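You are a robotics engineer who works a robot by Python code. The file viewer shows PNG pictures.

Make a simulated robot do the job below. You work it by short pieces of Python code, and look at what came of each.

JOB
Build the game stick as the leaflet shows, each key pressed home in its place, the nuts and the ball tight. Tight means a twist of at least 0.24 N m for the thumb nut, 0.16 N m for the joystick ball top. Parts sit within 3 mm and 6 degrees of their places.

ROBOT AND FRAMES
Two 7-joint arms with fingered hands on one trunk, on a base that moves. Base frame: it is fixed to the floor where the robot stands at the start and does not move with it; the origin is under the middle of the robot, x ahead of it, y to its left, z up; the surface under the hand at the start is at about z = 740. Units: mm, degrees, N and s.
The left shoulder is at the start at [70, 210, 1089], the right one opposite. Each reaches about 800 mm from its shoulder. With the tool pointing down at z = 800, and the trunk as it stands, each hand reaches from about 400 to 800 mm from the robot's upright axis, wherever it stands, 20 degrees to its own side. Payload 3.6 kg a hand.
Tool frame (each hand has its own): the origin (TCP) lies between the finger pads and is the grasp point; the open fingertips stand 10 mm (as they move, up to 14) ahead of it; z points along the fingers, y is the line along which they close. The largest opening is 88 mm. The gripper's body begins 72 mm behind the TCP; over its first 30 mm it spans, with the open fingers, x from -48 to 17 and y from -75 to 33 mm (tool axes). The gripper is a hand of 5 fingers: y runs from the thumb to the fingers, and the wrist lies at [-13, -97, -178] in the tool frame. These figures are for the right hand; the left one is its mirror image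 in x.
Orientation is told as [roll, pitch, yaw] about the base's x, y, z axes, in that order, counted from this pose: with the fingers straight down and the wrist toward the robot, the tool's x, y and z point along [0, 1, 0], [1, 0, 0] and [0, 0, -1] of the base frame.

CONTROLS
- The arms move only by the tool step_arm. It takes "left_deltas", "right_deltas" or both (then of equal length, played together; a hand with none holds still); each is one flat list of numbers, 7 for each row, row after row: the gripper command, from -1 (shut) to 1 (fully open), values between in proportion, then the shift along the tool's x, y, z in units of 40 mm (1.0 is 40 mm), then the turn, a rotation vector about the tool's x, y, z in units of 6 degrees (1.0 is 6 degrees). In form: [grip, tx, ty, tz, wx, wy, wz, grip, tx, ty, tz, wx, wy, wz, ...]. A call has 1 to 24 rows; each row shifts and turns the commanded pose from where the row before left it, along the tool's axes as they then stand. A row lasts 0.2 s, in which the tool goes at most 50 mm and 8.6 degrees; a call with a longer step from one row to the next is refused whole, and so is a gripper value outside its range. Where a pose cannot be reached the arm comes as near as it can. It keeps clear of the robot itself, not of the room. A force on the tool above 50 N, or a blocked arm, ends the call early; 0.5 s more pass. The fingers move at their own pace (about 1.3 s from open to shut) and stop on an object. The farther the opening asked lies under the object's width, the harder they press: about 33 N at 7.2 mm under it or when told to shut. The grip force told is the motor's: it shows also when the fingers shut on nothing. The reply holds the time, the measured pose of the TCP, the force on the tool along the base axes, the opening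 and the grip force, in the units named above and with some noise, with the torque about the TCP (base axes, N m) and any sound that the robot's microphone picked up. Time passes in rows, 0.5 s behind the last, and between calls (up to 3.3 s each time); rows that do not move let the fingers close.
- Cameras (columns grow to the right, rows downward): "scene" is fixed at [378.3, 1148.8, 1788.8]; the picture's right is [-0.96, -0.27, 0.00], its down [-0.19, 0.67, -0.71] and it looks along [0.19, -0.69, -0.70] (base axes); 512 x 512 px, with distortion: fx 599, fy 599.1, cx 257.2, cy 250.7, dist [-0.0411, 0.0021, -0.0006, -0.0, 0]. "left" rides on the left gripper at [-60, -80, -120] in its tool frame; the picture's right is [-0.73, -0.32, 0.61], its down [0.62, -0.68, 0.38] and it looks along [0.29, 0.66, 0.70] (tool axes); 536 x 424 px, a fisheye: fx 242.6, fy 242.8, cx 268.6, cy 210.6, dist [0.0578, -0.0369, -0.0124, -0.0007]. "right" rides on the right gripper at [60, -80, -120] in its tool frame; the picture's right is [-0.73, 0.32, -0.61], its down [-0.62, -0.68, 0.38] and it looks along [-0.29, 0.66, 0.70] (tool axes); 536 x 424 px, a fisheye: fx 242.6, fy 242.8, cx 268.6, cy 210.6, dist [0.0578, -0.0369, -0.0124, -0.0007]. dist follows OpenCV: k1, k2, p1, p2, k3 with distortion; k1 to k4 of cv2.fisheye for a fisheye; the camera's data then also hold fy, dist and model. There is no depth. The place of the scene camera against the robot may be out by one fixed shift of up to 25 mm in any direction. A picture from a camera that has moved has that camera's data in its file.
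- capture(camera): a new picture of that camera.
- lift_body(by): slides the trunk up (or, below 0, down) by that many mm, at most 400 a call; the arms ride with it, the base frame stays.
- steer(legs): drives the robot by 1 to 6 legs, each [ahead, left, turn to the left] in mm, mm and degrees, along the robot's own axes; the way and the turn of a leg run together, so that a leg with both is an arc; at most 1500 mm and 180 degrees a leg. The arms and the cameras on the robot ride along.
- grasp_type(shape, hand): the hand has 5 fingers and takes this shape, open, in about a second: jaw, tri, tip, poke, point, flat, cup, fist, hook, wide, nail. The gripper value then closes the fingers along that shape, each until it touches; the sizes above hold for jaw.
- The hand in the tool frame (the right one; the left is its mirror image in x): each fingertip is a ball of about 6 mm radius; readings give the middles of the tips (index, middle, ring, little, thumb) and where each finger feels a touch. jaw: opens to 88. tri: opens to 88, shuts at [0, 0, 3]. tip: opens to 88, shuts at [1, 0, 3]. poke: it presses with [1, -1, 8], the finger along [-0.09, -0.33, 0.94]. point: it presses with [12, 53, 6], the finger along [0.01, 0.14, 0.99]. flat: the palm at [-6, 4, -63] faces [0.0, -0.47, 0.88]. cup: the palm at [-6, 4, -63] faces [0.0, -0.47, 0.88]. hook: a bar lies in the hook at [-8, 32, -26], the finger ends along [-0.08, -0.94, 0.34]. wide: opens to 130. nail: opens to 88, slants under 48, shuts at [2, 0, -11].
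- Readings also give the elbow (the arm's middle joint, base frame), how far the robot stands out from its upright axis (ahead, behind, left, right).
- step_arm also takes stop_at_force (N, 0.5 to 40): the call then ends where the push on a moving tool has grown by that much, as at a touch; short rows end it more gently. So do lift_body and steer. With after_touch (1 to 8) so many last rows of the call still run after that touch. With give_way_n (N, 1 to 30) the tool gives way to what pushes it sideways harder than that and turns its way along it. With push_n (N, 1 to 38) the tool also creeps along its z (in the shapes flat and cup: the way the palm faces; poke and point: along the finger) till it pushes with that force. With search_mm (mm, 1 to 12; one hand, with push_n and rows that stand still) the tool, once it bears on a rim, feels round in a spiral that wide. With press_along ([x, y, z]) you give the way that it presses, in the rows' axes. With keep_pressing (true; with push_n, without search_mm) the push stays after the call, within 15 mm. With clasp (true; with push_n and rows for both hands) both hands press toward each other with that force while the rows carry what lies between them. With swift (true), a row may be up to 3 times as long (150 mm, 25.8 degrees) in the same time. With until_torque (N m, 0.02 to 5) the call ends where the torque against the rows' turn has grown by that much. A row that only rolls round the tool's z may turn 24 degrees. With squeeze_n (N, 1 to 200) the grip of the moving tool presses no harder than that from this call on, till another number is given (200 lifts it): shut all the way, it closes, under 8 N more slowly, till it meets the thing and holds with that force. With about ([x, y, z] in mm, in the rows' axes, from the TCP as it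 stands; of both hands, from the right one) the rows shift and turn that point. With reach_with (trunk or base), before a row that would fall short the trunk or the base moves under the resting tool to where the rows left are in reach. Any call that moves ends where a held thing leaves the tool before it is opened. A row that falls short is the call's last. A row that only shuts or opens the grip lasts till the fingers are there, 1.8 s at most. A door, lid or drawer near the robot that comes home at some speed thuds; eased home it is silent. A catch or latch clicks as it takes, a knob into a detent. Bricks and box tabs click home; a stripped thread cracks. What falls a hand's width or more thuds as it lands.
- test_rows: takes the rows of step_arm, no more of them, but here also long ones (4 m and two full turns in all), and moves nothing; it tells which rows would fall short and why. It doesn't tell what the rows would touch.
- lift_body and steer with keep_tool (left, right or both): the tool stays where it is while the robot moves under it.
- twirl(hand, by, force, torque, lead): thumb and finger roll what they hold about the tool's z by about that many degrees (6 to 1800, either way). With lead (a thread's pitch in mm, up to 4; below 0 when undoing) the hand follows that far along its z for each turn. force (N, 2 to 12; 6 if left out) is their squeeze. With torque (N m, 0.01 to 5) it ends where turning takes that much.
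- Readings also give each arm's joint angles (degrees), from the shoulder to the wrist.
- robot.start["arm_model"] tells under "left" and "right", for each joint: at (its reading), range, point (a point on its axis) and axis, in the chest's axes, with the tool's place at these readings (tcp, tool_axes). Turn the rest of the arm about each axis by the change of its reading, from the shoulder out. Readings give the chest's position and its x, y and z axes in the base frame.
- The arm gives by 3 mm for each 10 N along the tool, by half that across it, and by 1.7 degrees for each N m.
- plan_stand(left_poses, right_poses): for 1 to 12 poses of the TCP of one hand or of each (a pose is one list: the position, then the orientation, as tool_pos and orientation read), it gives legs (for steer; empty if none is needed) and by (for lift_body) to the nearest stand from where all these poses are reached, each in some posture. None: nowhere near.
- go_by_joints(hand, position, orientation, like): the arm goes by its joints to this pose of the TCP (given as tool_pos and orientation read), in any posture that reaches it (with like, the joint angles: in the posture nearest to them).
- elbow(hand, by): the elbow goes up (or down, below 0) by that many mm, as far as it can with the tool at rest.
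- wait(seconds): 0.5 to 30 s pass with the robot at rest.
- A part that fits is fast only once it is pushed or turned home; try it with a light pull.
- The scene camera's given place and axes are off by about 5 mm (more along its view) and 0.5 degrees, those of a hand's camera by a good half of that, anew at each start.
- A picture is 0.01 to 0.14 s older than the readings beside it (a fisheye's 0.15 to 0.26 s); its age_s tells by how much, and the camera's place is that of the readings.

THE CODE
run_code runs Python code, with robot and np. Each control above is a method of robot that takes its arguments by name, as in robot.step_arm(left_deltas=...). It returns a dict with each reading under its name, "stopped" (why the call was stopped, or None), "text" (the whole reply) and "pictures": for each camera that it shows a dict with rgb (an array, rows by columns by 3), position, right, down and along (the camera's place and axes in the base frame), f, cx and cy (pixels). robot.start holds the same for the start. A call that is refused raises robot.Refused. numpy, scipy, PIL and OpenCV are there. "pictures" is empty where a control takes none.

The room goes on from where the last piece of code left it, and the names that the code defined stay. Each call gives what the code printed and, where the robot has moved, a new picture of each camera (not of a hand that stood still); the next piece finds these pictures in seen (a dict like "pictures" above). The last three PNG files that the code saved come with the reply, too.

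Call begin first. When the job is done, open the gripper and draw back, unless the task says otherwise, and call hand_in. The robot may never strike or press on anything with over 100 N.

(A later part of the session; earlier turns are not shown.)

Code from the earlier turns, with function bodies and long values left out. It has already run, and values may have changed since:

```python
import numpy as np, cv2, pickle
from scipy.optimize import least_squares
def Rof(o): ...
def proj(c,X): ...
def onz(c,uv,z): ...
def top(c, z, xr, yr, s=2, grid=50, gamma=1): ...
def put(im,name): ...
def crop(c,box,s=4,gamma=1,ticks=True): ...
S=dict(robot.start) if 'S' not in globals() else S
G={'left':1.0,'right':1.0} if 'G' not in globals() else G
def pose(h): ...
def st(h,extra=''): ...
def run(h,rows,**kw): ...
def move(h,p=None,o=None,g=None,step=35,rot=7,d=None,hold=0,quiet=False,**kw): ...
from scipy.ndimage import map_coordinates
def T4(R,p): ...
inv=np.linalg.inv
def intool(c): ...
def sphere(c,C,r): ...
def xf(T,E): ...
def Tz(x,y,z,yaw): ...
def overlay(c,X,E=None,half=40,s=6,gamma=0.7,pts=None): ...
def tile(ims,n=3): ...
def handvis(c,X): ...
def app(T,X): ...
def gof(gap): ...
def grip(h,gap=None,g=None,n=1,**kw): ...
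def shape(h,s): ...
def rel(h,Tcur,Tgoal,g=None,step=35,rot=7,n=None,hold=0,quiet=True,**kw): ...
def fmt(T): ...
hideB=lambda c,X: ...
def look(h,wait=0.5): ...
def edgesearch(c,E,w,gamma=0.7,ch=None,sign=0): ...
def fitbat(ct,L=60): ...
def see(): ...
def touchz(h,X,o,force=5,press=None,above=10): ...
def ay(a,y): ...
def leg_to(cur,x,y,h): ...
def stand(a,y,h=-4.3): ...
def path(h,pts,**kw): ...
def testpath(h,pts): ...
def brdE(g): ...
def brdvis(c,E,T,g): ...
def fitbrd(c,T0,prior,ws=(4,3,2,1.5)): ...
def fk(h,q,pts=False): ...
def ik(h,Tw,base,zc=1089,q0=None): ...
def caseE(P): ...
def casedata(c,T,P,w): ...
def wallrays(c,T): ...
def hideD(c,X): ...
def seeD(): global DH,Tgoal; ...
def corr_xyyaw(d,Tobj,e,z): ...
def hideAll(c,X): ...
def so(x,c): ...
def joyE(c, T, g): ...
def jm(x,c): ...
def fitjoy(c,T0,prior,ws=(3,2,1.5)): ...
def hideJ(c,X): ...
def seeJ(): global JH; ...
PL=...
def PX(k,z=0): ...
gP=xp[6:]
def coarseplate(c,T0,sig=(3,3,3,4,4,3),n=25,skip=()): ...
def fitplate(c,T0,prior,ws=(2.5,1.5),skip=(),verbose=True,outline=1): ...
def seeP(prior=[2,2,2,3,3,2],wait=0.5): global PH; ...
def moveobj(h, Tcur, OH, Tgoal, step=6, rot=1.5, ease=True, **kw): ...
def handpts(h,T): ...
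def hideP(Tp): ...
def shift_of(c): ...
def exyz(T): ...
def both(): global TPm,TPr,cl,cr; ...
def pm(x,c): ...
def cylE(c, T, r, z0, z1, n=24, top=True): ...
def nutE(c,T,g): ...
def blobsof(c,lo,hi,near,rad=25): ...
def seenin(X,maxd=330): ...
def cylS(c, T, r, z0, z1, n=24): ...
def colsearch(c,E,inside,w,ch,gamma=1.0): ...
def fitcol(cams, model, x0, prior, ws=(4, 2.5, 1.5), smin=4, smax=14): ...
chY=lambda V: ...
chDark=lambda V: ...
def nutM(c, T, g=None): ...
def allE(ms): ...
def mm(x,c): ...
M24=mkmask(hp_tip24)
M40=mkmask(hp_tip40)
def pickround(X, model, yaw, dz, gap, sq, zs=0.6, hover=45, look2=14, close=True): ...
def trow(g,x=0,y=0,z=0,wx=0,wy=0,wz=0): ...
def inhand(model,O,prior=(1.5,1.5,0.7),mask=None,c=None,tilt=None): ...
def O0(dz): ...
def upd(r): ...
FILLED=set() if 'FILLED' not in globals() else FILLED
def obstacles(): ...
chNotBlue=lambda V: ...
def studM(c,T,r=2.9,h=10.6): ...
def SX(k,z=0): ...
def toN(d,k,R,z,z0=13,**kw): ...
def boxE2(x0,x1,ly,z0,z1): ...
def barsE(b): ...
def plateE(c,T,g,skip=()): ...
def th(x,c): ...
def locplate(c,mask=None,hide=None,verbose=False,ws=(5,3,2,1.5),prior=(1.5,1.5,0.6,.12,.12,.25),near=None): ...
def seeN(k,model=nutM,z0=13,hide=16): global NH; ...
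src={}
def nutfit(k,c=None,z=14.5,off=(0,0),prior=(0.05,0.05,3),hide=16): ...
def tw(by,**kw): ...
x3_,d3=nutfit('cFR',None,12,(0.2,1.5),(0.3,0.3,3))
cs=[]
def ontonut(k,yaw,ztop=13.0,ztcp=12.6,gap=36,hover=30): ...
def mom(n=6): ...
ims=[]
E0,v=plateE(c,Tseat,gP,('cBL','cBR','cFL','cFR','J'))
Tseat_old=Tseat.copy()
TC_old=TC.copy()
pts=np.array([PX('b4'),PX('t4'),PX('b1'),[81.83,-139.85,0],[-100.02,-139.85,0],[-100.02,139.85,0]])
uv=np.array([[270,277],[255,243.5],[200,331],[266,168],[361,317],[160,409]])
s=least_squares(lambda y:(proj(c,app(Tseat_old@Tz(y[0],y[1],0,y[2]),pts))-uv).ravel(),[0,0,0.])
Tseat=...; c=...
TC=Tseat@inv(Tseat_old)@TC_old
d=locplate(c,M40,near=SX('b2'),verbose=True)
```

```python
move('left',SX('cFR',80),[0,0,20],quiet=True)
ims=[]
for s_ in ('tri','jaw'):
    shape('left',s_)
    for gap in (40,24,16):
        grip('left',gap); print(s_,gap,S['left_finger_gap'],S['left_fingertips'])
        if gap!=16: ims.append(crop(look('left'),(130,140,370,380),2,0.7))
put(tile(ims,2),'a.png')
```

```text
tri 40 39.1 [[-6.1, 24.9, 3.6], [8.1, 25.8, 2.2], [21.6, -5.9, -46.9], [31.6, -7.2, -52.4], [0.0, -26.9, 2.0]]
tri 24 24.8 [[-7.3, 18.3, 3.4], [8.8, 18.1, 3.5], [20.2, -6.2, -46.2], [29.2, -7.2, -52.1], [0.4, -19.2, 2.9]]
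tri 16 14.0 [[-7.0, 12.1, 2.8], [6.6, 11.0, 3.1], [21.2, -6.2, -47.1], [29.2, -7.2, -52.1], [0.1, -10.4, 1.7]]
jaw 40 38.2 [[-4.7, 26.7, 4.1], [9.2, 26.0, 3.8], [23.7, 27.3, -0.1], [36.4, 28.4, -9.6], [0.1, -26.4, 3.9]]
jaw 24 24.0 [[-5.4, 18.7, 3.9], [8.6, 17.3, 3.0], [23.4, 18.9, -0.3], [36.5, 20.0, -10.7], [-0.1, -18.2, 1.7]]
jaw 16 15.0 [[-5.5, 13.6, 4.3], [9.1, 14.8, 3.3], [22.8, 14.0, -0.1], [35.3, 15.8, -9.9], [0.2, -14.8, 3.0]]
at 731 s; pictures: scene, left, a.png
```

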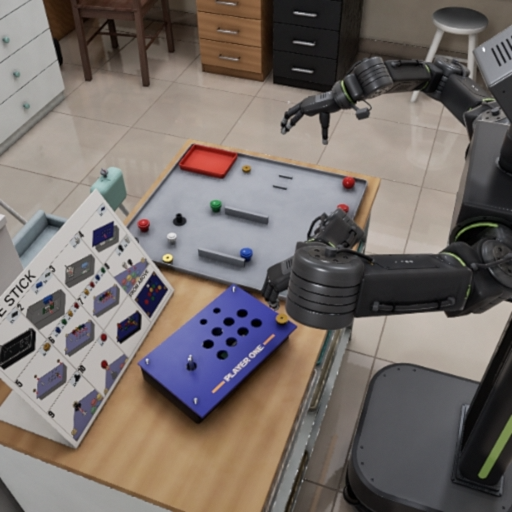

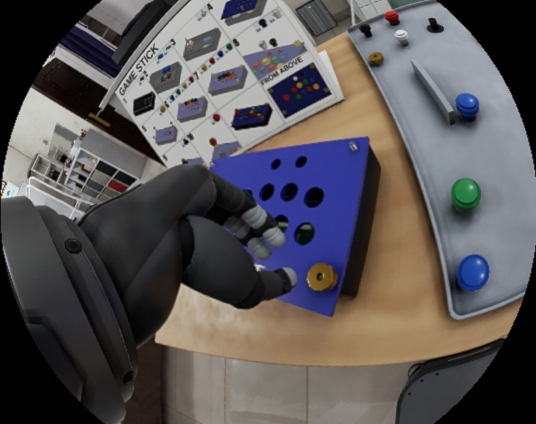

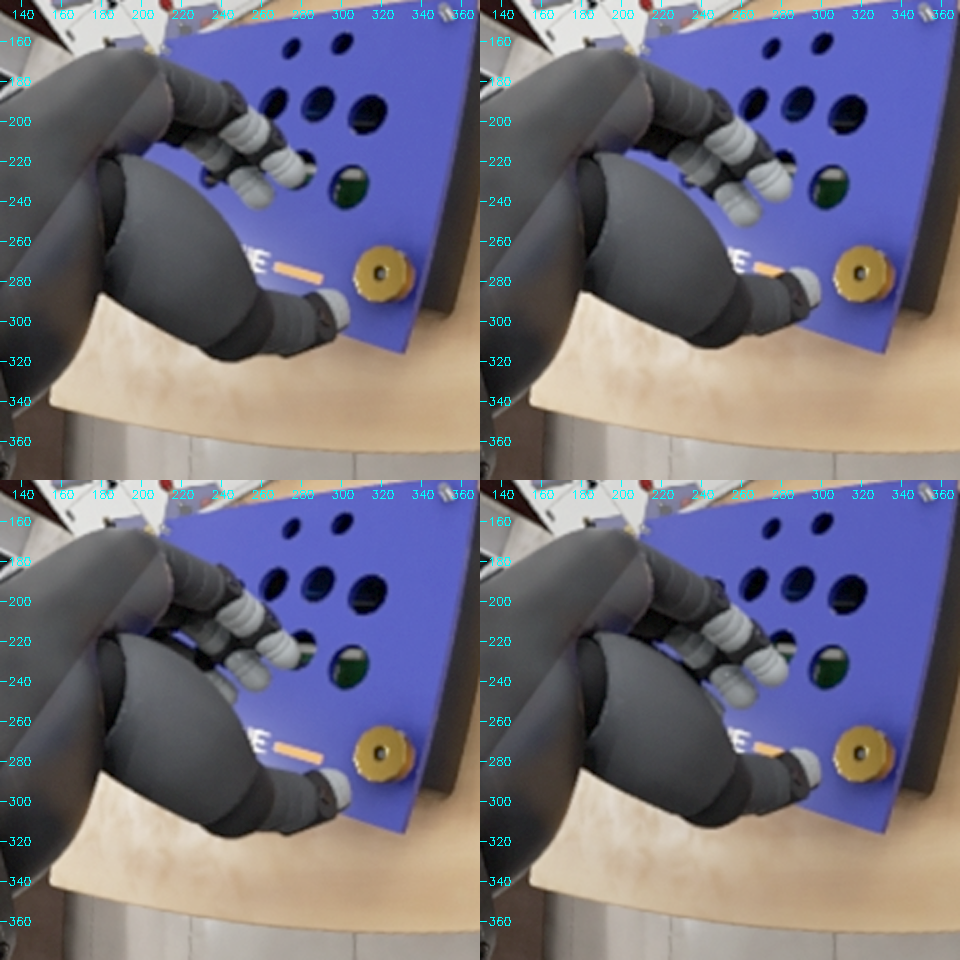

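```python
open('lib26.py','a').write('''
def fmask(c,base=None,r=7.5):
    m=(M40 if base is None else base).copy(); ct=intool(c)
    for j,p in enumerate(S['left_fingertips']):
        p=np.array(p,float)
        if p[2]<-20: continue
        for t in np.linspace(0,1,6):
            q=p+t*np.array([0,16*np.sign(p[1]),-30.])
            cv2.fillPoly(m,[np.round(proj(ct,sphere(ct,q,r+t*2))).astype(np.int32)],1)
    return m
def polyphase(d,X,r=11.9):
    # phase of the 12-gon of the nut's silhouette, plate frame, degrees mod 30
    o=app(inv(Tseat),d['position']); P=app(inv(Tseat),X); ph=np.arctan2(o[1]-P[1],o[0]-P[0])
    a=ph+np.radians(np.arange(95,266,1.5)); E=np.stack([np.stack([P[0]+r*np.cos(a),P[1]+r*np.sin(a),P[2]-0.4+0*a],1),np.stack([-np.sin(a),np.cos(a),0*a],1)],1); E=xf(Tseat,E)
    q,nn,s=colsearch(d,E,X,2.0,chY); ok=(s>4)&(handvis(d,E[:,0])>0)
    Q=np.array([app(inv(Tseat),onz(d,u,E[0,0,2])) for u in q]); rr=np.hypot(Q[:,0]-P[0],Q[:,1]-P[1]); aa=np.arctan2(Q[:,1]-P[1],Q[:,0]-P[0])
    A=np.stack([np.ones_like(aa),np.cos(aa),np.sin(aa),np.cos(2*aa),np.sin(2*aa),np.cos(12*aa),np.sin(12*aa)],1)[ok]
    w=np.linalg.lstsq(A,rr[ok],rcond=None)[0]; return round(float(np.degrees(np.arctan2(w[6],w[5]))/12%30),1),round(float(np.hypot(w[5],w[6])),2),int(ok.sum())
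def ontonut(k,yaw,ztop=13.0,ztcp=12.6,gap=36,hover=30,off=(0.5,0.8)):
    R=Rof([0,0,yaw]); X=SX(k,ztop); O=R@np.array([off[0],off[1],0])
    move('left',SX(k,hover),R,g=gof(gap),quiet=True,hold=2)
    for h in (ztcp+5,ztcp):
        c=look('left'); d=locplate(c,fmask(c),[(X,16)])
        X,info=fitcol([d],lambda x,c:nutM(c,Tz(*x,0)),X,[3,3,0.02],ws=(4,3,2,1.5))
        if h>ztcp: print('phase',polyphase(d,X))
        rel('left',d['T'],T4(R,np.array([X[0],X[1],SX(k,h)[2]])-O),step=5,stop_at_force=3)
    c=look('left'); d=locplate(c,fmask(c),[(X,16)])
    X,info=fitcol([d],lambda x,c:nutM(c,Tz(*x,0)),X,[3,3,0.02],ws=(3,2,1.5)); o=app(inv(d['T']),X)
    print('nut in tool',o,info,'on plate',app(inv(Tseat),X)-PX(k),'loc',d['x'],'phase',polyphase(d,X),S.get('left_touch'))
    e=o[:2]-off
    if 0.4<np.hypot(*e)<4: run('left',[trow(G['left'],e[0],e[1],0)])
    d['X']=X; return d
''');exec(open('lib26.py').read())
shape('left','tri')
d=ontonut('cFR',20)
grip('left',g=-1,squeeze_n=200); st('left'); print(mom(4)); print(S['left_fingertips'])
c0=look('left',0); put(tile([crop(d,(220,200,340,320),5,0.7),crop(c0,(220,200,340,320),5,0.7)]),'a.png')
```

```text
phase (27.0, 0.1, 114)
nut in tool [0.14 1.24 0.77] {'n': 32, 'med': 0.31} on plate [-0.59  0.7  13.  ] loc [-0.79 -0.55  0.05  0.01 -0.01  0.08] phase (24.9, 0.12, 99) None
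 left t 738.8 p [551.0, 387.4, 808.1] o [0.3, 0.3, 20.0] F [0.1, -1.1, -0.5] M [0.0, -0.02, -0.03] gap 14.9 gf 22.8 stop: None
    | left_mean force: [0.23, -0.27, 0.29]
    | left_touch: [[-6.1, 11.7, 2.9], [6.5, 11.2, 2.6], -, -, [0.2, -10.8, 1.7]]
    | right_mean force: [-0.04, -0.09, 0.08]
    | left joints allow a turn about the tool's z of: [70.0, -60.0]
(array([ 0.03, -0.06,  0.01]), array([-1.49, -0.44,  0.28]), np.float64(0.07758060324591451))
[[-9.9, 13.1, 2.5], [5.8, 14.1, 2.8], [21.2, -4.2, -54.6], [31.3, -4.3, -59.0], [-1.1, -14.8, 2.1]]
at 741 s; pictures: scene, left, a.png
```

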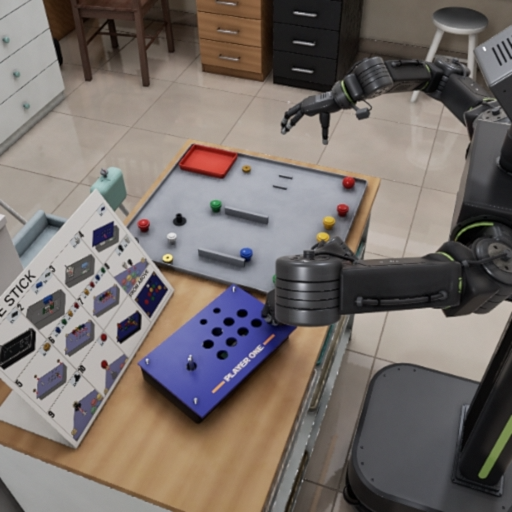

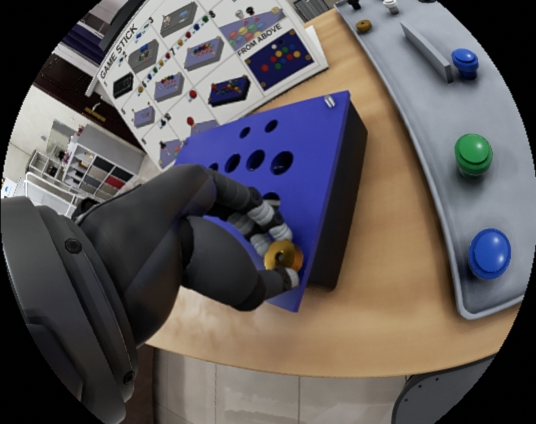

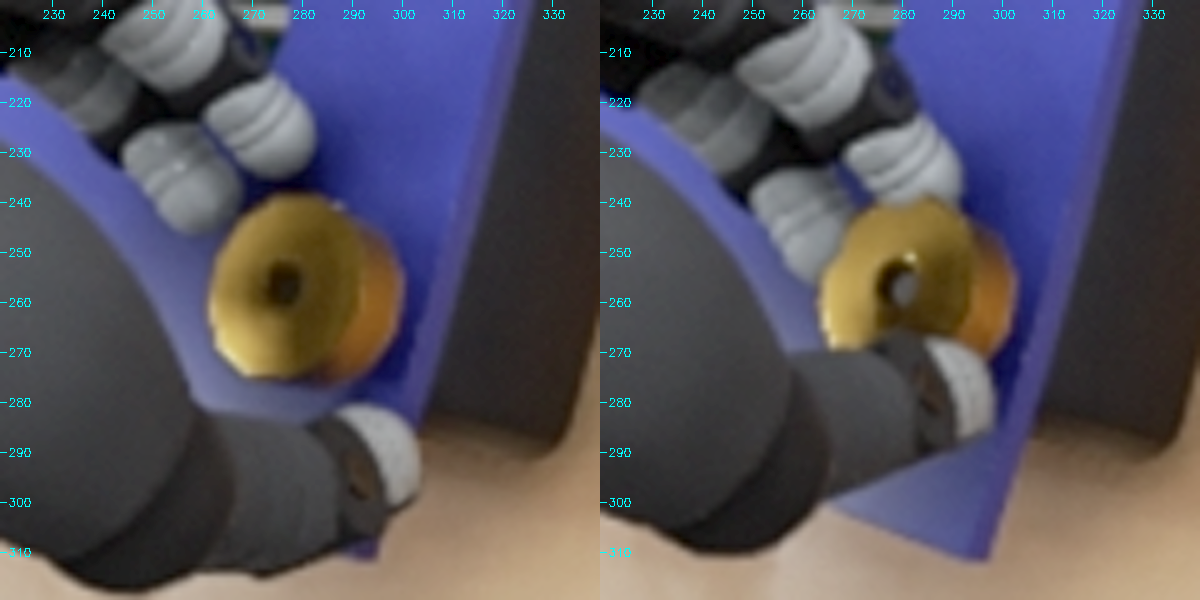

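```python
def rd(n=2):
    M,F,s=mom(n); print('yaw',S['left_orientation'][2],'M',M,'F',F,'gap',S['left_finger_gap'],'gf',S['left_gripper_force'],'tips',[S['left_fingertips'][j] for j in (0,1,4)]); return M,F
rd()
ims=[]
for i in range(8):
    r=run('left',[trow(-1,wz=1.5)]*2,until_torque=0.33); print(r['left_moment'],r['stopped'])
    M,F=rd(2); c=look('left',0)
    ims.append(crop(c,(240,220,320,300),4,0.7))
    if r['stopped'] or abs(M[2])>0.31 or np.linalg.norm(F)>8 or abs(S['left_fingertips'][4][0])>5: break
put(tile(ims,4),'a.png')
```

```text
yaw 20.1 M [ 0.03 -0.06 -0.03] F [-3.27  1.88  0.9 ] gap 12.7 gf 33.4 tips [[-7.0, 15.3, 3.9], [11.6, 7.6, 1.4], [-1.1, -13.4, 2.4]]
[0.11, -0.07, 0.08] None
yaw 17.3 M [ 0.06 -0.09  0.06] F [-1.66  4.33  0.18] gap 12.2 gf 33.0 tips [[-4.7, 16.0, 4.6], [8.3, 9.9, 2.2], [-2.5, -13.5, 2.3]]
[0.05, 0.04, 0.03] None
yaw 14.4 M [ 0.01 -0.01  0.09] F [10.93  4.38 -0.96] gap 0.0 gf 32.8 tips [[-5.5, 0.2, 1.2], [7.1, 6.5, 2.4], [3.9, 4.6, -2.9]]
at 747 s; pictures: scene, left, a.png
```

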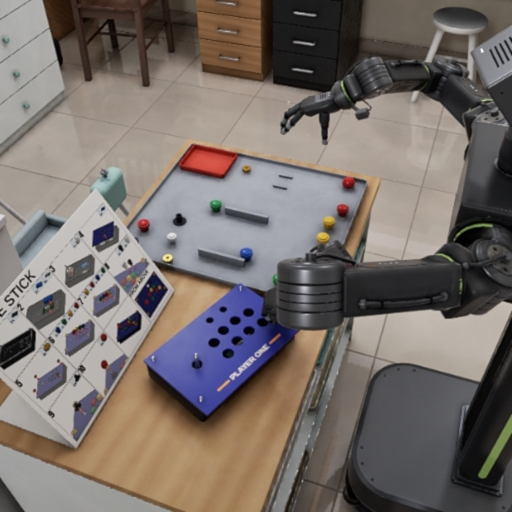

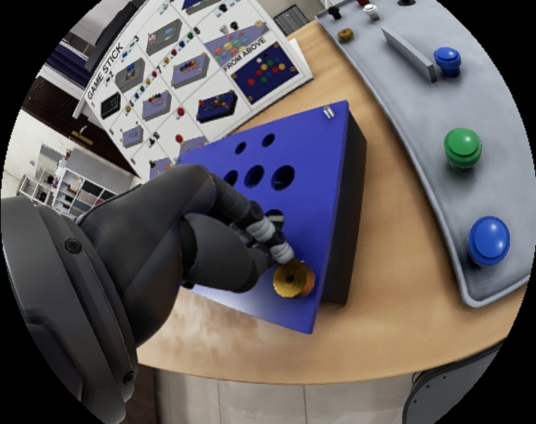

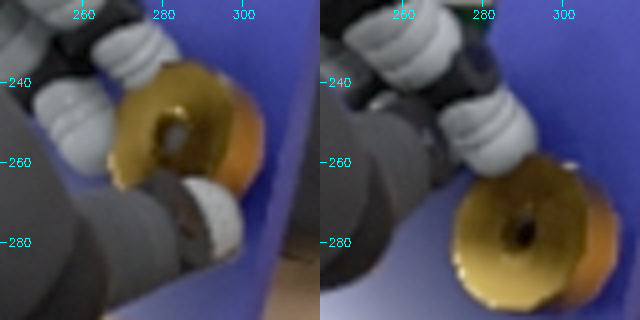

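```python
open('lib26.py','a').write('''
def refit(c=None,mask=None,rng=30,arng=8,show=True):
    # coarse search for the plate's pose by dark holes, then fine fit; updates Tseat
    global Tseat,TC
    c=look('left') if c is None else c; m=fmask(c) if mask is None else mask; c['mask']=m
    g=cv2.GaussianBlur(c['rgb'].astype(np.float32),(0,0),1.0); blue=g[...,2]-0.5*(g[...,0]+g[...,1]); ispl=np.clip((blue-15)/25,0,1)
    xs,ys=np.meshgrid(np.arange(-130,111,4.),np.arange(-170,171,4.)); P=np.stack([xs.ravel(),ys.ravel(),0*xs.ravel()],1)
    want=((P[:,0]>gP[1])&(P[:,0]<gP[0])&(np.abs(P[:,1])<gP[2]))*1.0; w=np.ones(len(P))
    for k in PL:
        dd=np.linalg.norm(P-PX(k),axis=1); r={'J':11,'t':12,'b':12,'s':8,'c':0}[k[0]]
        want[dd<r]=0; w[dd<r+8]=4
        if k in FILLED: w[dd<28]=0
    def sc(y):
        X=app(Tseat@Tz(y[0],y[1],0,y[2]),P); uv=proj(c,X); v=handvis(c,X)*w
        return (np.abs(map_coordinates(ispl,[uv[:,1],uv[:,0]],order=1,mode='nearest')-want)*v).sum()/v.sum()
    best=np.zeros(3)
    for sx,sa,n in ((rng/4,arng/3,(4,4,3)),(3,1,(2,2,2))):
        cand=[best+[i*sx,j*sx,k*sa] for i in range(-n[0],n[0]+1) for j in range(-n[1],n[1]+1) for k in range(-n[2],n[2]+1)]
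        ss=[sc(y) for y in cand]; best=cand[int(np.argmin(ss))]
    T0=Tseat.copy(); Tseat=Tseat@Tz(best[0],best[1],0,best[2])
    for i in range(2):
        d=locplate(c,m,near=SX('b2'),verbose=i==1,prior=(4,4,0.3,.05,.05,1.5))
        Tq=d['TP']; yaw=np.degrees(np.arctan2(Tq[1,0],Tq[0,0])); Tseat=Tz(Tq[0,3],Tq[1,3],795,yaw)
    TC=Tseat@inv(T0)@TC; print('plate',Tseat[:3,3],yaw,'coarse',best,min(ss))
    d=locplate(c,m,near=SX('b2'))
    if show: put(overlay(d,SX('b2'),d['E'],half=130,s=3),'b.png')
    return d
''');exec(open('lib26.py').read())
Tk=Tseat.copy(); Tseat=Tseat_old
for dd in cs: print('before wrist test',polyphase(dd,app(Tseat,PX('cFR',13)+[-1.4,0.3,0])))
Tseat=Tk
move('left',d=[3,1.5,0],step=2,quiet=True)
move('left',d=[0,0,35],step=6,stop_at_force=8)
grip('left',40)
move('left',SX('b2',90),[0,0,-20],quiet=True)
d=refit()
```

```text
before wrist test (27.9, 0.06, 100)
before wrist test (26.8, 0.11, 100)
before wrist test (26.3, 0.12, 108)
 left t 747.4 p [558.7, 389.2, 810.6] o [-0.1, -0.2, 14.6] F [8.0, 2.8, -1.4] M [0.0, -0.01, 0.05] gap 0.0 gf 32.6 stop: stopped in row 2 (left hand): the held thing left the tool; the commanded pose is now the measured one
    | left_touch: [[-5.1, -5.8, -0.1], -, -, -, -]
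    | left joints allow a turn about the tool's z of: [60.0, -60.0]
    | stopped in row 2 (left hand): the held thing left the tool; the commanded pose is now the measured one
 left t 749.3 p [554.3, 388.3, 844.1] o [-0.1, 0.0, 14.4] F [-0.4, 0.7, 0.3] M [-0.03, 0.0, -0.04] gap 0.0 gf 33.0 stop: None
    | left joints allow a turn about the tool's z of: [60.0, -80.0]
locplate [-0.   -0.    0.06 -0.   -0.    0.  ] 337 0.1
plate [658.73 464.73 795.  ] -26.397355228078432 coarse [ -7.5 -10.5  -1. ] 0.07795233605469999
at 753 s; pictures: scene, left, b.png
```

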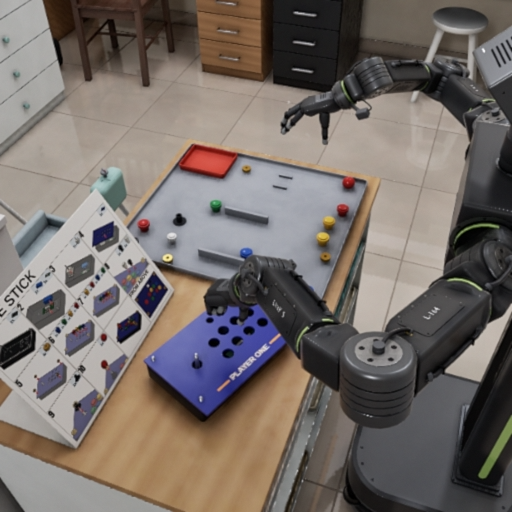

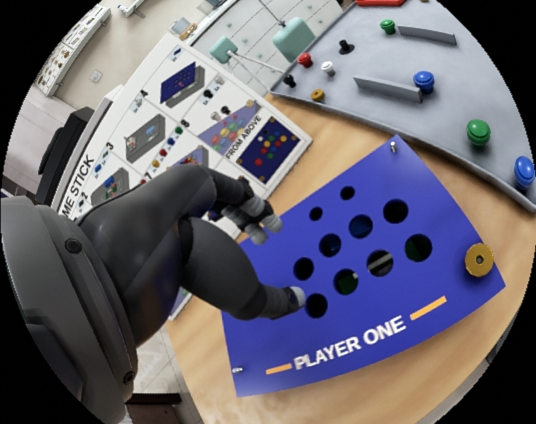

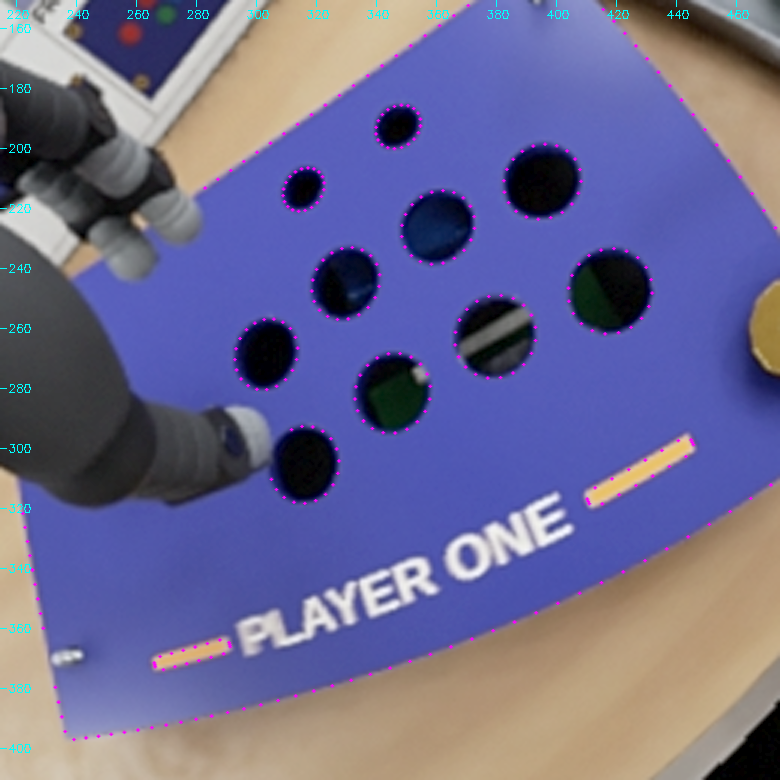

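```python
move('left',SX('cFR',60),[0,0,20],quiet=True)
shape('left','tip')
d=ontonut('cFR',25,off=(0,0.2))
grip('left',g=-1,squeeze_n=12); st('left')
for i in range(8):
    r=run('left',[trow(-1,wz=2.5)]*2,until_torque=0.33); print(r['left_moment'],r['stopped'],end=' ')
    M,F=rd(1)
    if r['stopped'] or np.linalg.norm(F)>6 or abs(S['left_fingertips'][4][0])>6: break
grip('left',36)
c=look('left'); d=locplate(c,fmask(c),[(SX('cFR',8),16)]); X,info=fitcol([d],lambda x,c:nutM(c,Tz(*x,0)),SX('cFR',13),[3,3,0.02],ws=(3,2,1.5)); print(app(inv(d['T']),X),d['x'],polyphase(d,X))
```

```text
phase (24.3, 0.1, 114)
nut in tool [-0.73 -0.27 -1.25] {'n': 35, 'med': 0.24} on plate [-0.45  0.26 13.  ] loc [-0.13 -0.54  0.01  0.    0.    0.02] phase (27.5, 0.04, 92) None
 left t 762.6 p [539.3, 383.4, 807.0] o [0.0, 0.0, 24.9] F [-0.4, 2.0, -0.3] M [-0.01, 0.01, 0.01] gap 20.2 gf 12.1 stop: None
    | left_mean force: [-0.05, 0.98, 0.31]
    | left_touch: [[-0.9, 13.3, 2.8], -, -, -, [-1.0, -11.9, 2.1]]
    | right_mean force: [0.12, 0.03, 0.04]
    | left joints allow a turn about the tool's z of: [80.0, -40.0]
[0.0, -0.01, 0.0] None yaw 20.1 M [ 0.01 -0.04  0.  ] F [ 1.    0.64 -0.45] gap 20.8 gf 4.9 tips [[0.3, 15.8, 2.3], [7.1, -1.4, -49.9], [0.4, -16.0, 2.2]]
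[0.0, -0.04, 0.07] None yaw 15.4 M [0.01 0.   0.06] F [1.09 0.69 0.11] gap 21.1 gf 5.4 tips [[0.3, 15.8, 2.3], [6.7, -1.3, -48.9], [-2.0, -15.8, 1.8]]
[-0.01, 0.0, 0.11] None yaw 10.6 M [0.04 0.   0.08] F [0.51 0.21 0.42] gap 20.2 gf 12.2 tips [[-1.6, 16.5, 3.1], [7.3, -2.3, -49.8], [-2.0, -15.8, 1.8]]
[0.05, -0.03, 0.13] None yaw 5.3 M [ 0.01 -0.02  0.12] F [ 0.32  1.16 -0.29] gap 20.4 gf 11.7 tips [[-2.5, 14.7, 2.7], [7.3, -2.3, -49.8], [-1.9, -15.5, 1.0]]
[0.0, -0.03, 0.04] None yaw -0.1 M [-0.03  0.    0.05] F [ 0.67 -3.75  0.15] gap 19.2 gf 12.3 tips [[-2.3, 14.9, 5.1], [7.3, -2.3, -49.8], [-1.3, -16.4, 2.9]]
[-0.01, 0.01, 0.08] None yaw -4.8 M [-0.02  0.    0.11] F [-0.86 -4.07  0.26] gap 18.9 gf 12.1 tips [[-2.3, 14.9, 5.1], [7.3, -2.3, -49.8], [-2.0, -15.7, 1.8]]
[0.01, -0.01, 0.14] None yaw -9.8 M [-0.01 -0.01  0.14] F [-0.31 -5.03 -0.05] gap 20.1 gf 12.3 tips [[-1.8, 15.2, 2.7], [7.3, -2.3, -49.8], [-3.2, -15.2, 1.6]]
[0.02, 0.01, 0.15] None yaw -14.7 M [ 0.   -0.05  0.1 ] F [ 0.28 -4.43 -0.22] gap 21.2 gf 11.9 tips [[-1.9, 15.5, 3.2], [7.3, -2.3, -49.8], [2.5, -16.6, 2.1]]
[-0.26  0.39 -0.69] [ 0.09 -0.6  -0.06  0.    0.   -0.03] (2.3, 0.05, 89)
at 777 s; pictures: scene, left
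```

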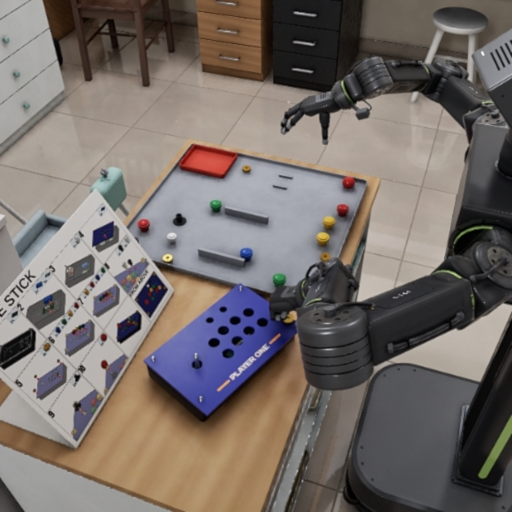

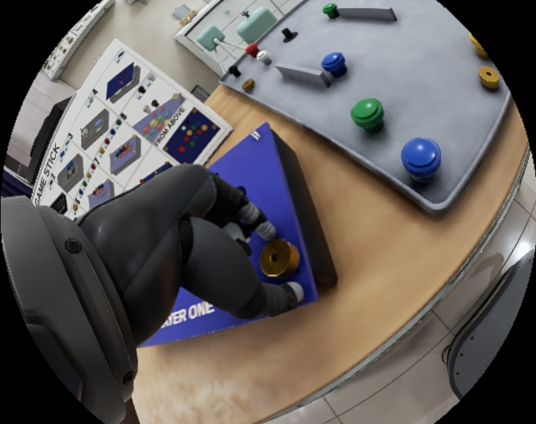

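```python
open('lib26.py','a').write('''
def nutphase(k,yaws=(-15,5,25),h=36,show=True):
    cs=[];ph=[]
    move('left',d=[0,0,max(0,SX(k,h)[2]-S['left_tool_pos'][2])+0.1],step=8,quiet=True)
    for yaw in yaws:
        R=Rof([0,0,yaw]); move('left',SX(k,h)-R@np.array([-8,2,0]),R,g=gof(56),quiet=True,hold=3)
        for j in range(2):
            c=look('left'); d=locplate(c,fmask(c),[(SX(k,8),16)]); X,info=fitcol([d],lambda x,c:nutM(c,Tz(*x,0)),SX(k,13),[3,3,0.02],ws=(4,3,2,1.5))
            ph.append(polyphase(d,X))
        d['X']=X; cs.append(d)
    z=np.mean([a*np.exp(1j*np.radians(p*12)) for p,a,n in ph]); print(ph,'=>',np.degrees(np.angle(z))/12%30,abs(z))
    x,info=fitcol(cs,lambda x,c:nutM(c,Tseat@Tz(*x,0)),app(inv(Tseat),X),(3,3,3),ws=(3,2,1.5)); print('top',x-PX(k),info)
    if show: put(tile([top(d,d['X'][2],d['X'][0],d['X'][1],20,10) if False else overlay(d,d['X'],None,half=28,s=9) for d in cs]),'a.png')
    return cs
''');exec(open('lib26.py').read())
cs=nutphase('cFR')
```

```text
[(5.1, 0.04, 114), (6.2, 0.05, 114), (22.7, 0.24, 114), (15.4, 0.03, 114), (25.0, 0.13, 114), (24.9, 0.13, 114)] => 24.168364096505986 0.06839869864460833
top [-1.45 -1.16 14.4 ] {'n': 120, 'med': 0.37}
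at 784 s; pictures: scene, left, a.png
```

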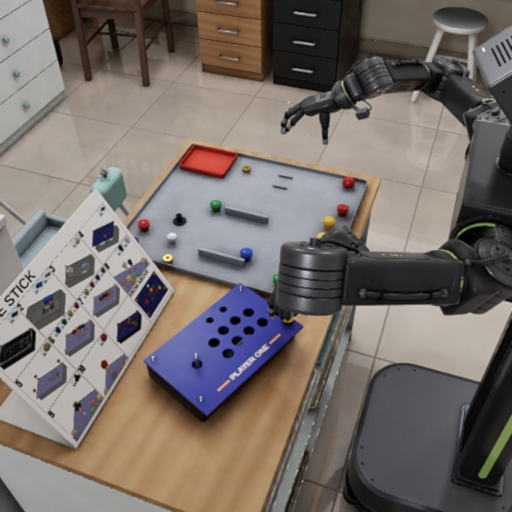

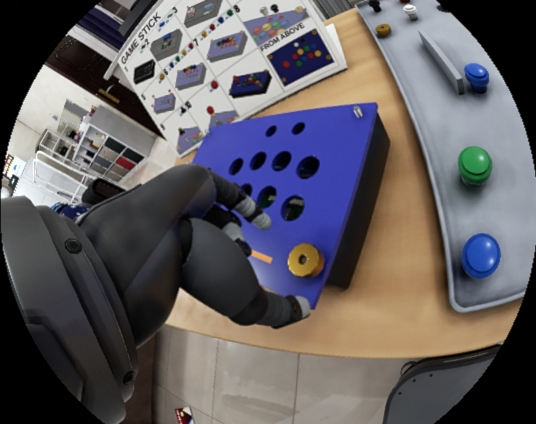

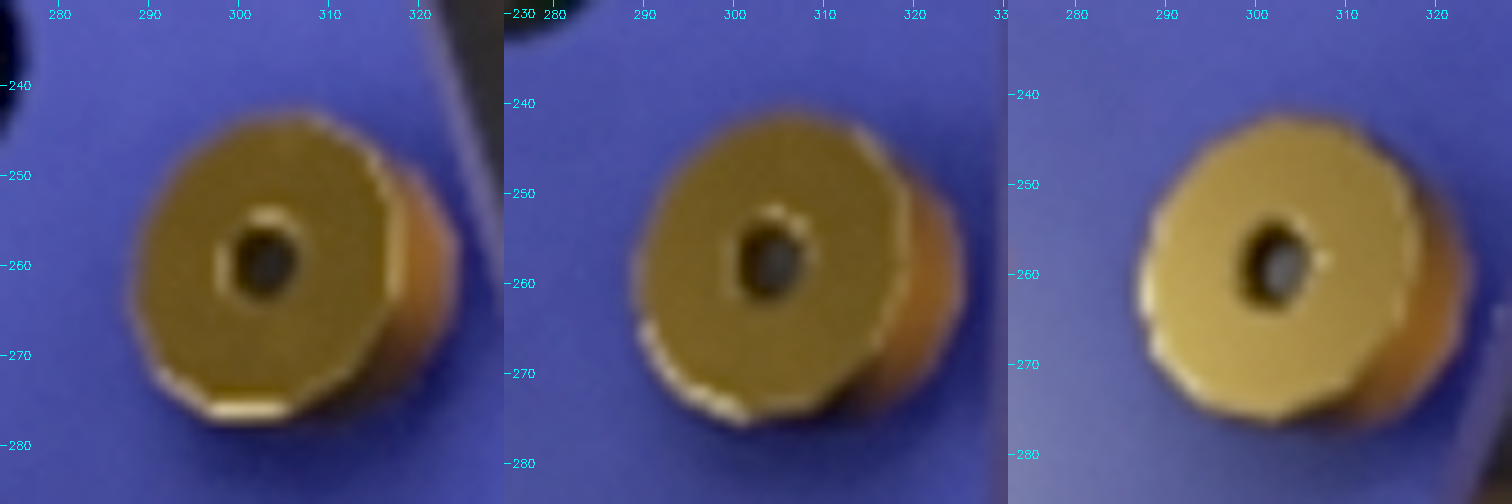

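```python
def rect(d,X,Tp,s=16,half=15):
    u=np.arange(-half*s,half*s)/s; A,B=np.meshgrid(u,u)
    P=X+(-B[...,None])*Tp[:3,0]+(-A[...,None])*Tp[:3,1]
    uv=proj(d,P.reshape(-1,3)).reshape(len(u),len(u),2).astype(np.float32)
    im=cv2.remap(d['rgb'],uv[...,0],uv[...,1],cv2.INTER_CUBIC); im=(255*(im/255.)**0.7).astype(np.uint8)
    for a in range(0,360,30):
        v=np.array([-np.sin(np.radians(a)),-np.cos(np.radians(a))]); cv2.line(im,tuple(np.round((half+13*v)*s).astype(int).tolist()),tuple(np.round((half+15*v)*s).astype(int).tolist()),(0,255,0),1)
    return im
X3,info=fitcol([d3],lambda x,c:nutM(c,Tz(*x,0)),app(Tseat_old,PX('cFR',13)+[-1.4,0.3,0]),[3,3,0.02],ws=(4,3,2,1.5))
put(tile([rect(d3,X3,Tseat_old)]+[rect(d,d['X'],Tseat) for d in cs],2),'a.png')
```

```text
at 784 s; pictures: a.png
```

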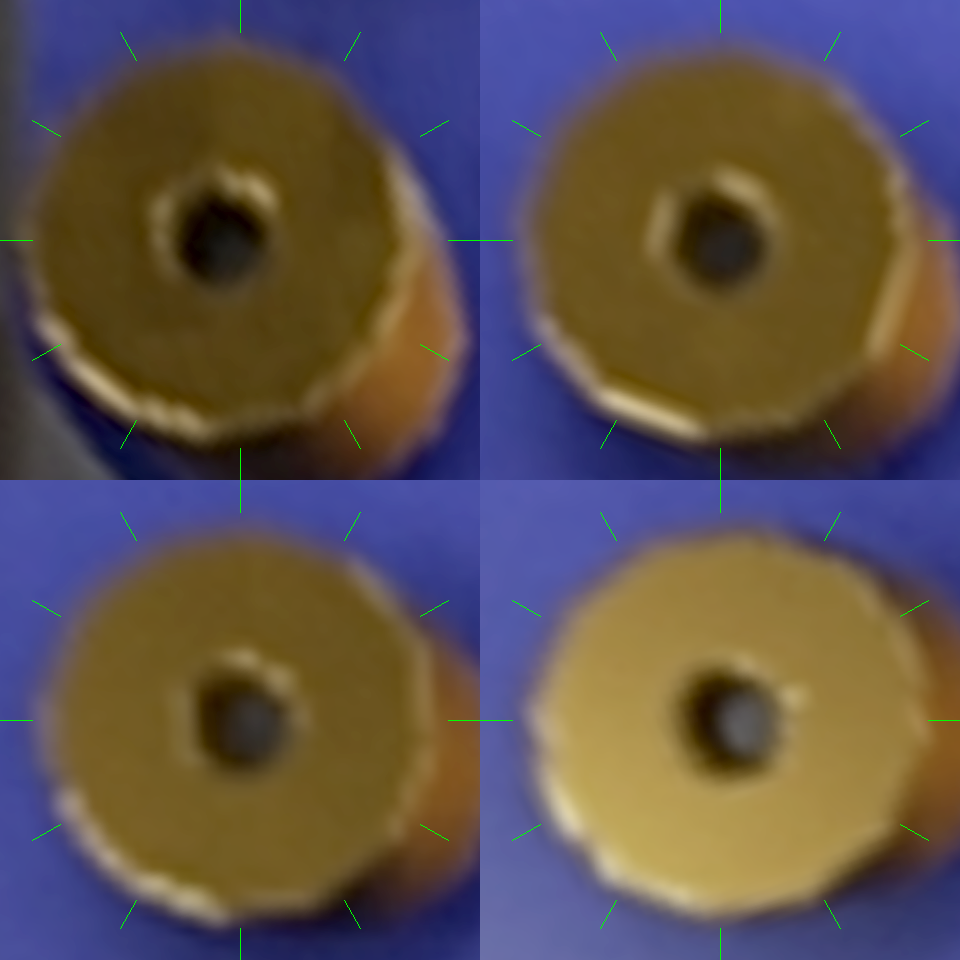

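```python
def stroke(n=10,stp=1.5,lim=0.33,nw=2):
    best=0;T0=[S['left_fingertips'][j][0] for j in (0,4)]
    for i in range(n):
        r=run('left',[trow(-1,wz=stp)]); m0=r['left_moment'][2]
        M,F,s=mom(nw); mz=(m0+nw*M[2])/(nw+1); Ft=F@pose('left')[1]; tp=S['left_fingertips']
        print('yaw %.1f Mz %.3f Ft'%(S['left_orientation'][2],mz),Ft,'gap',S['left_finger_gap'],S['left_gripper_force'],tp[0],tp[4],r['stopped'] or '')
        best=max(best,mz)
        if r['stopped'] or mz>lim or mz<best-0.07 or abs(Ft[0])>6 or abs(tp[0][0]+tp[4][0])>7: break
    return best
d=ontonut('cFR',15,off=(0,0.2))
grip('left',g=-1,squeeze_n=200); st('left')
b=stroke(12)
grip('left',36)
```

```text
phase (26.3, 0.1, 114)
nut in tool [-0.12 -0.11 -0.19] {'n': 33, 'med': 0.29} on plate [-0.83 -0.09 13.  ] loc [-0.69 -0.19  0.12  0.01 -0.01  0.07] phase (22.9, 0.1, 93) None
 left t 790.5 p [539.4, 382.5, 807.1] o [-0.1, -0.1, 15.2] F [-1.1, -0.4, 0.3] M [0.02, -0.04, -0.02] gap 16.1 gf 33.1 stop: None
    | left_mean force: [0.44, -0.13, 0.1]
    | left_touch: [[0.3, 12.3, 3.3], -, -, -, [0.0, -12.3, 2.2]]
    | right_mean force: [-0.07, -0.07, 0.27]
    | left joints allow a turn about the tool's z of: [70.0, -50.0]
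yaw 13.8 Mz 0.003 Ft [-1.18 -2.57 -0.31] gap 15.6 32.8 [-0.3, 14.6, 3.3] [-0.2, -15.2, 2.5] 
yaw 12.3 Mz 0.033 Ft [-0.77 -1.07 -0.2 ] gap 15.7 33.1 [-0.3, 14.6, 3.3] [-1.2, -14.9, 2.3] 
yaw 10.8 Mz 0.037 Ft [ 0.66 -2.84  0.02] gap 15.7 33.0 [-0.3, 14.6, 3.3] [-1.2, -14.9, 2.3] 
yaw 9.5 Mz 0.083 Ft [-0.53 -3.5   0.03] gap 15.7 33.0 [-0.3, 14.6, 3.3] [-1.2, -14.9, 2.3] 
yaw 8.1 Mz 0.100 Ft [-1.31 -1.63  0.08] gap 16.3 33.2 [-0.3, 14.6, 3.3] [-1.2, -14.9, 2.3] 
yaw 6.6 Mz 0.140 Ft [-1.16 -2.9  -0.05] gap 16.3 33.3 [-0.3, 14.6, 3.3] [-1.2, -14.9, 2.3] 
yaw 4.8 Mz 0.190 Ft [-1.2  -3.8  -0.01] gap 16.3 32.8 [-0.3, 14.6, 3.3] [-1.2, -14.9, 2.3] 
yaw 3.5 Mz 0.267 Ft [-0.16 -4.07 -0.14] gap 16.8 33.1 [-0.3, 14.6, 3.3] [-1.2, -14.9, 2.3] 
yaw 2.1 Mz 0.263 Ft [-1.68 -3.4   0.01] gap 16.6 33.1 [-0.3, 14.6, 3.3] [-1.5, -13.1, 2.1] 
yaw 0.6 Mz 0.263 Ft [-2.17 -3.19  0.12] gap 17.2 32.6 [-1.4, 16.2, 2.6] [0.5, -14.4, 0.7] 
yaw -0.8 Mz 0.307 Ft [-2.27 -2.62 -0.23] gap 16.6 33.1 [-1.4, 16.2, 2.6] [0.5, -14.4, 0.7] 
yaw -2.3 Mz 0.260 Ft [-2.87 -2.96  0.14] gap 17.2 32.7 [0.1, 16.9, 2.8] [0.5, -14.4, 0.7]
at 814 s; pictures: scene, left
```

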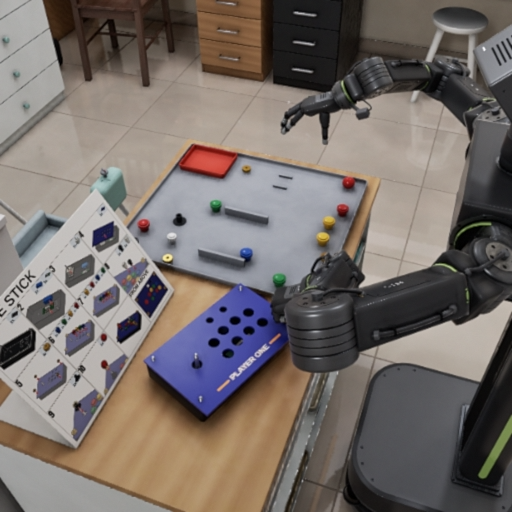

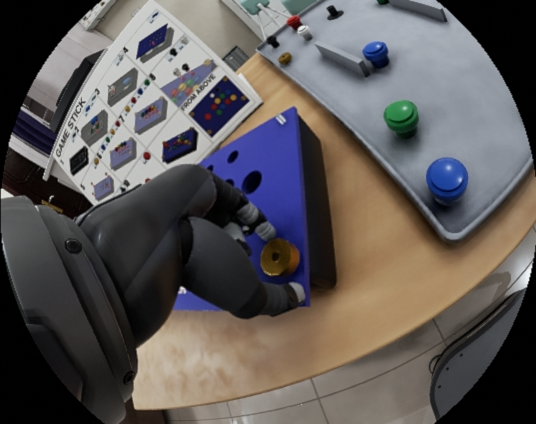

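```python
cs_prev=cs
cs=nutphase('cFR',show=False)
put(tile([rect(d,d['X'],Tseat) for d in cs_prev+cs],3),'a.png')
```

```text
[(23.8, 0.03, 114), (4.6, 0.06, 114), (23.8, 0.06, 114), (16.8, 0.09, 114), (15.8, 0.1, 114), (14.8, 0.09, 114)] => 16.777236838749644 0.038244791052937564
top [-1.63 -1.57 14.84] {'n': 122, 'med': 0.4}
at 822 s; pictures: scene, left, a.png
```

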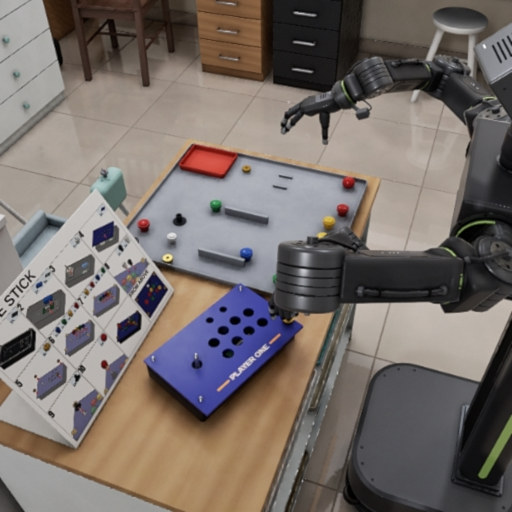

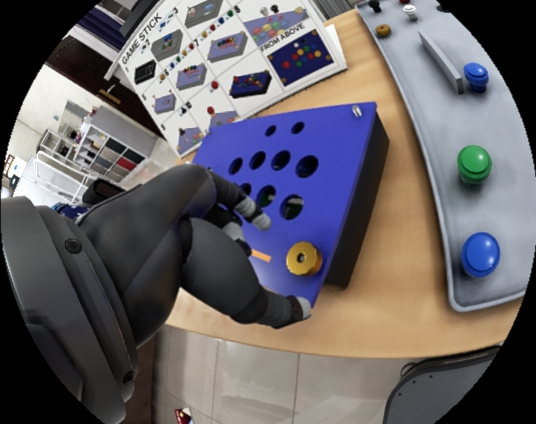

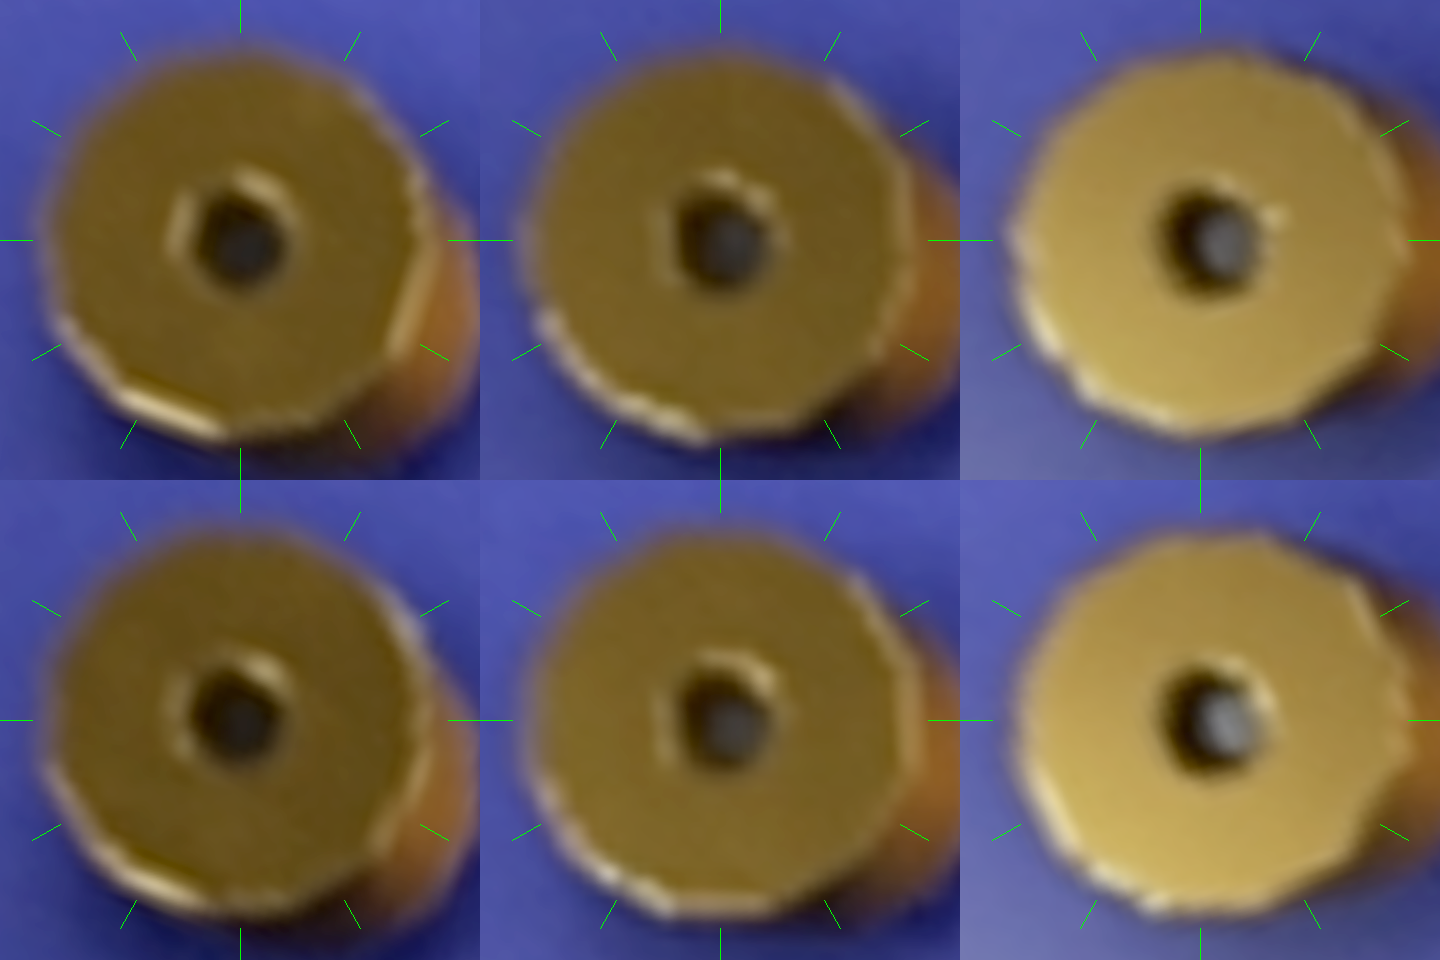

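```python
d=ontonut('cFR',7,off=(0,0.0),ztcp=12.2)
grip('left',g=-1,squeeze_n=200); st('left')
run('left',[trow(-1,wz=2)]*3)
b=stroke(12,lim=0.345)
grip('left',36)
cs_prev=cs
cs=nutphase('cFR',yaws=(5,25),show=False)
put(tile([rect(d,d['X'],Tseat) for d in cs_prev[-2:]+cs],2),'a.png')
```

```text
phase (16.7, 0.11, 114)
nut in tool [-0.31 -0.05 -0.36] {'n': 35, 'med': 0.23} on plate [-0.92  0.48 13.  ] loc [-0.92  0.24  0.23  0.02 -0.03  0.1 ] phase (15.0, 0.05, 102) None
 left t 828.7 p [539.2, 383.8, 806.3] o [0.2, -0.4, 7.0] F [-2.6, -0.5, 0.5] M [0.03, 0.02, -0.03] gap 16.6 gf 33.1 stop: None
    | left_mean force: [-0.49, 0.12, 0.17]
    | left_touch: [[0.5, 13.3, 2.9], -, -, -, [0.3, -11.6, 2.5]]
    | right_mean force: [0.23, -0.22, 0.03]
    | left joints allow a turn about the tool's z of: [60.0, -60.0]
yaw -0.3 Mz 0.063 Ft [ 0.9  -3.84  0.08] gap 16.8 32.5 [-0.4, 16.1, 3.3] [-1.4, -14.1, 1.7] 
yaw -1.3 Mz 0.100 Ft [ 0.05 -3.43 -0.11] gap 16.8 33.4 [-0.4, 16.1, 3.3] [-0.9, -14.4, 2.7] 
yaw -2.6 Mz 0.143 Ft [-0.27 -2.96  0.08] gap 16.8 33.1 [-0.4, 16.1, 3.3] [-1.1, -14.5, 2.1] 
yaw -4.4 Mz 0.210 Ft [-0.49 -3.59  0.08] gap 17.5 33.7 [-0.4, 16.1, 3.3] [-1.1, -14.5, 2.1] 
yaw -6.4 Mz 0.003 Ft [-0.53 -0.26 -0.91] gap 0.2 27.1 [-2.9, -5.6, 0.1] [5.7, -0.7, 0.5] 
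[(25.2, 0.45, 53), (7.8, 0.39, 60), (29.4, 0.25, 63), (14.7, 0.18, 60)] => 29.820030897955615 0.07130505163395941
top [ 2.36  3.95 12.16] {'n': 19, 'med': 0.18}
at 848 s; pictures: scene, left, a.png
```

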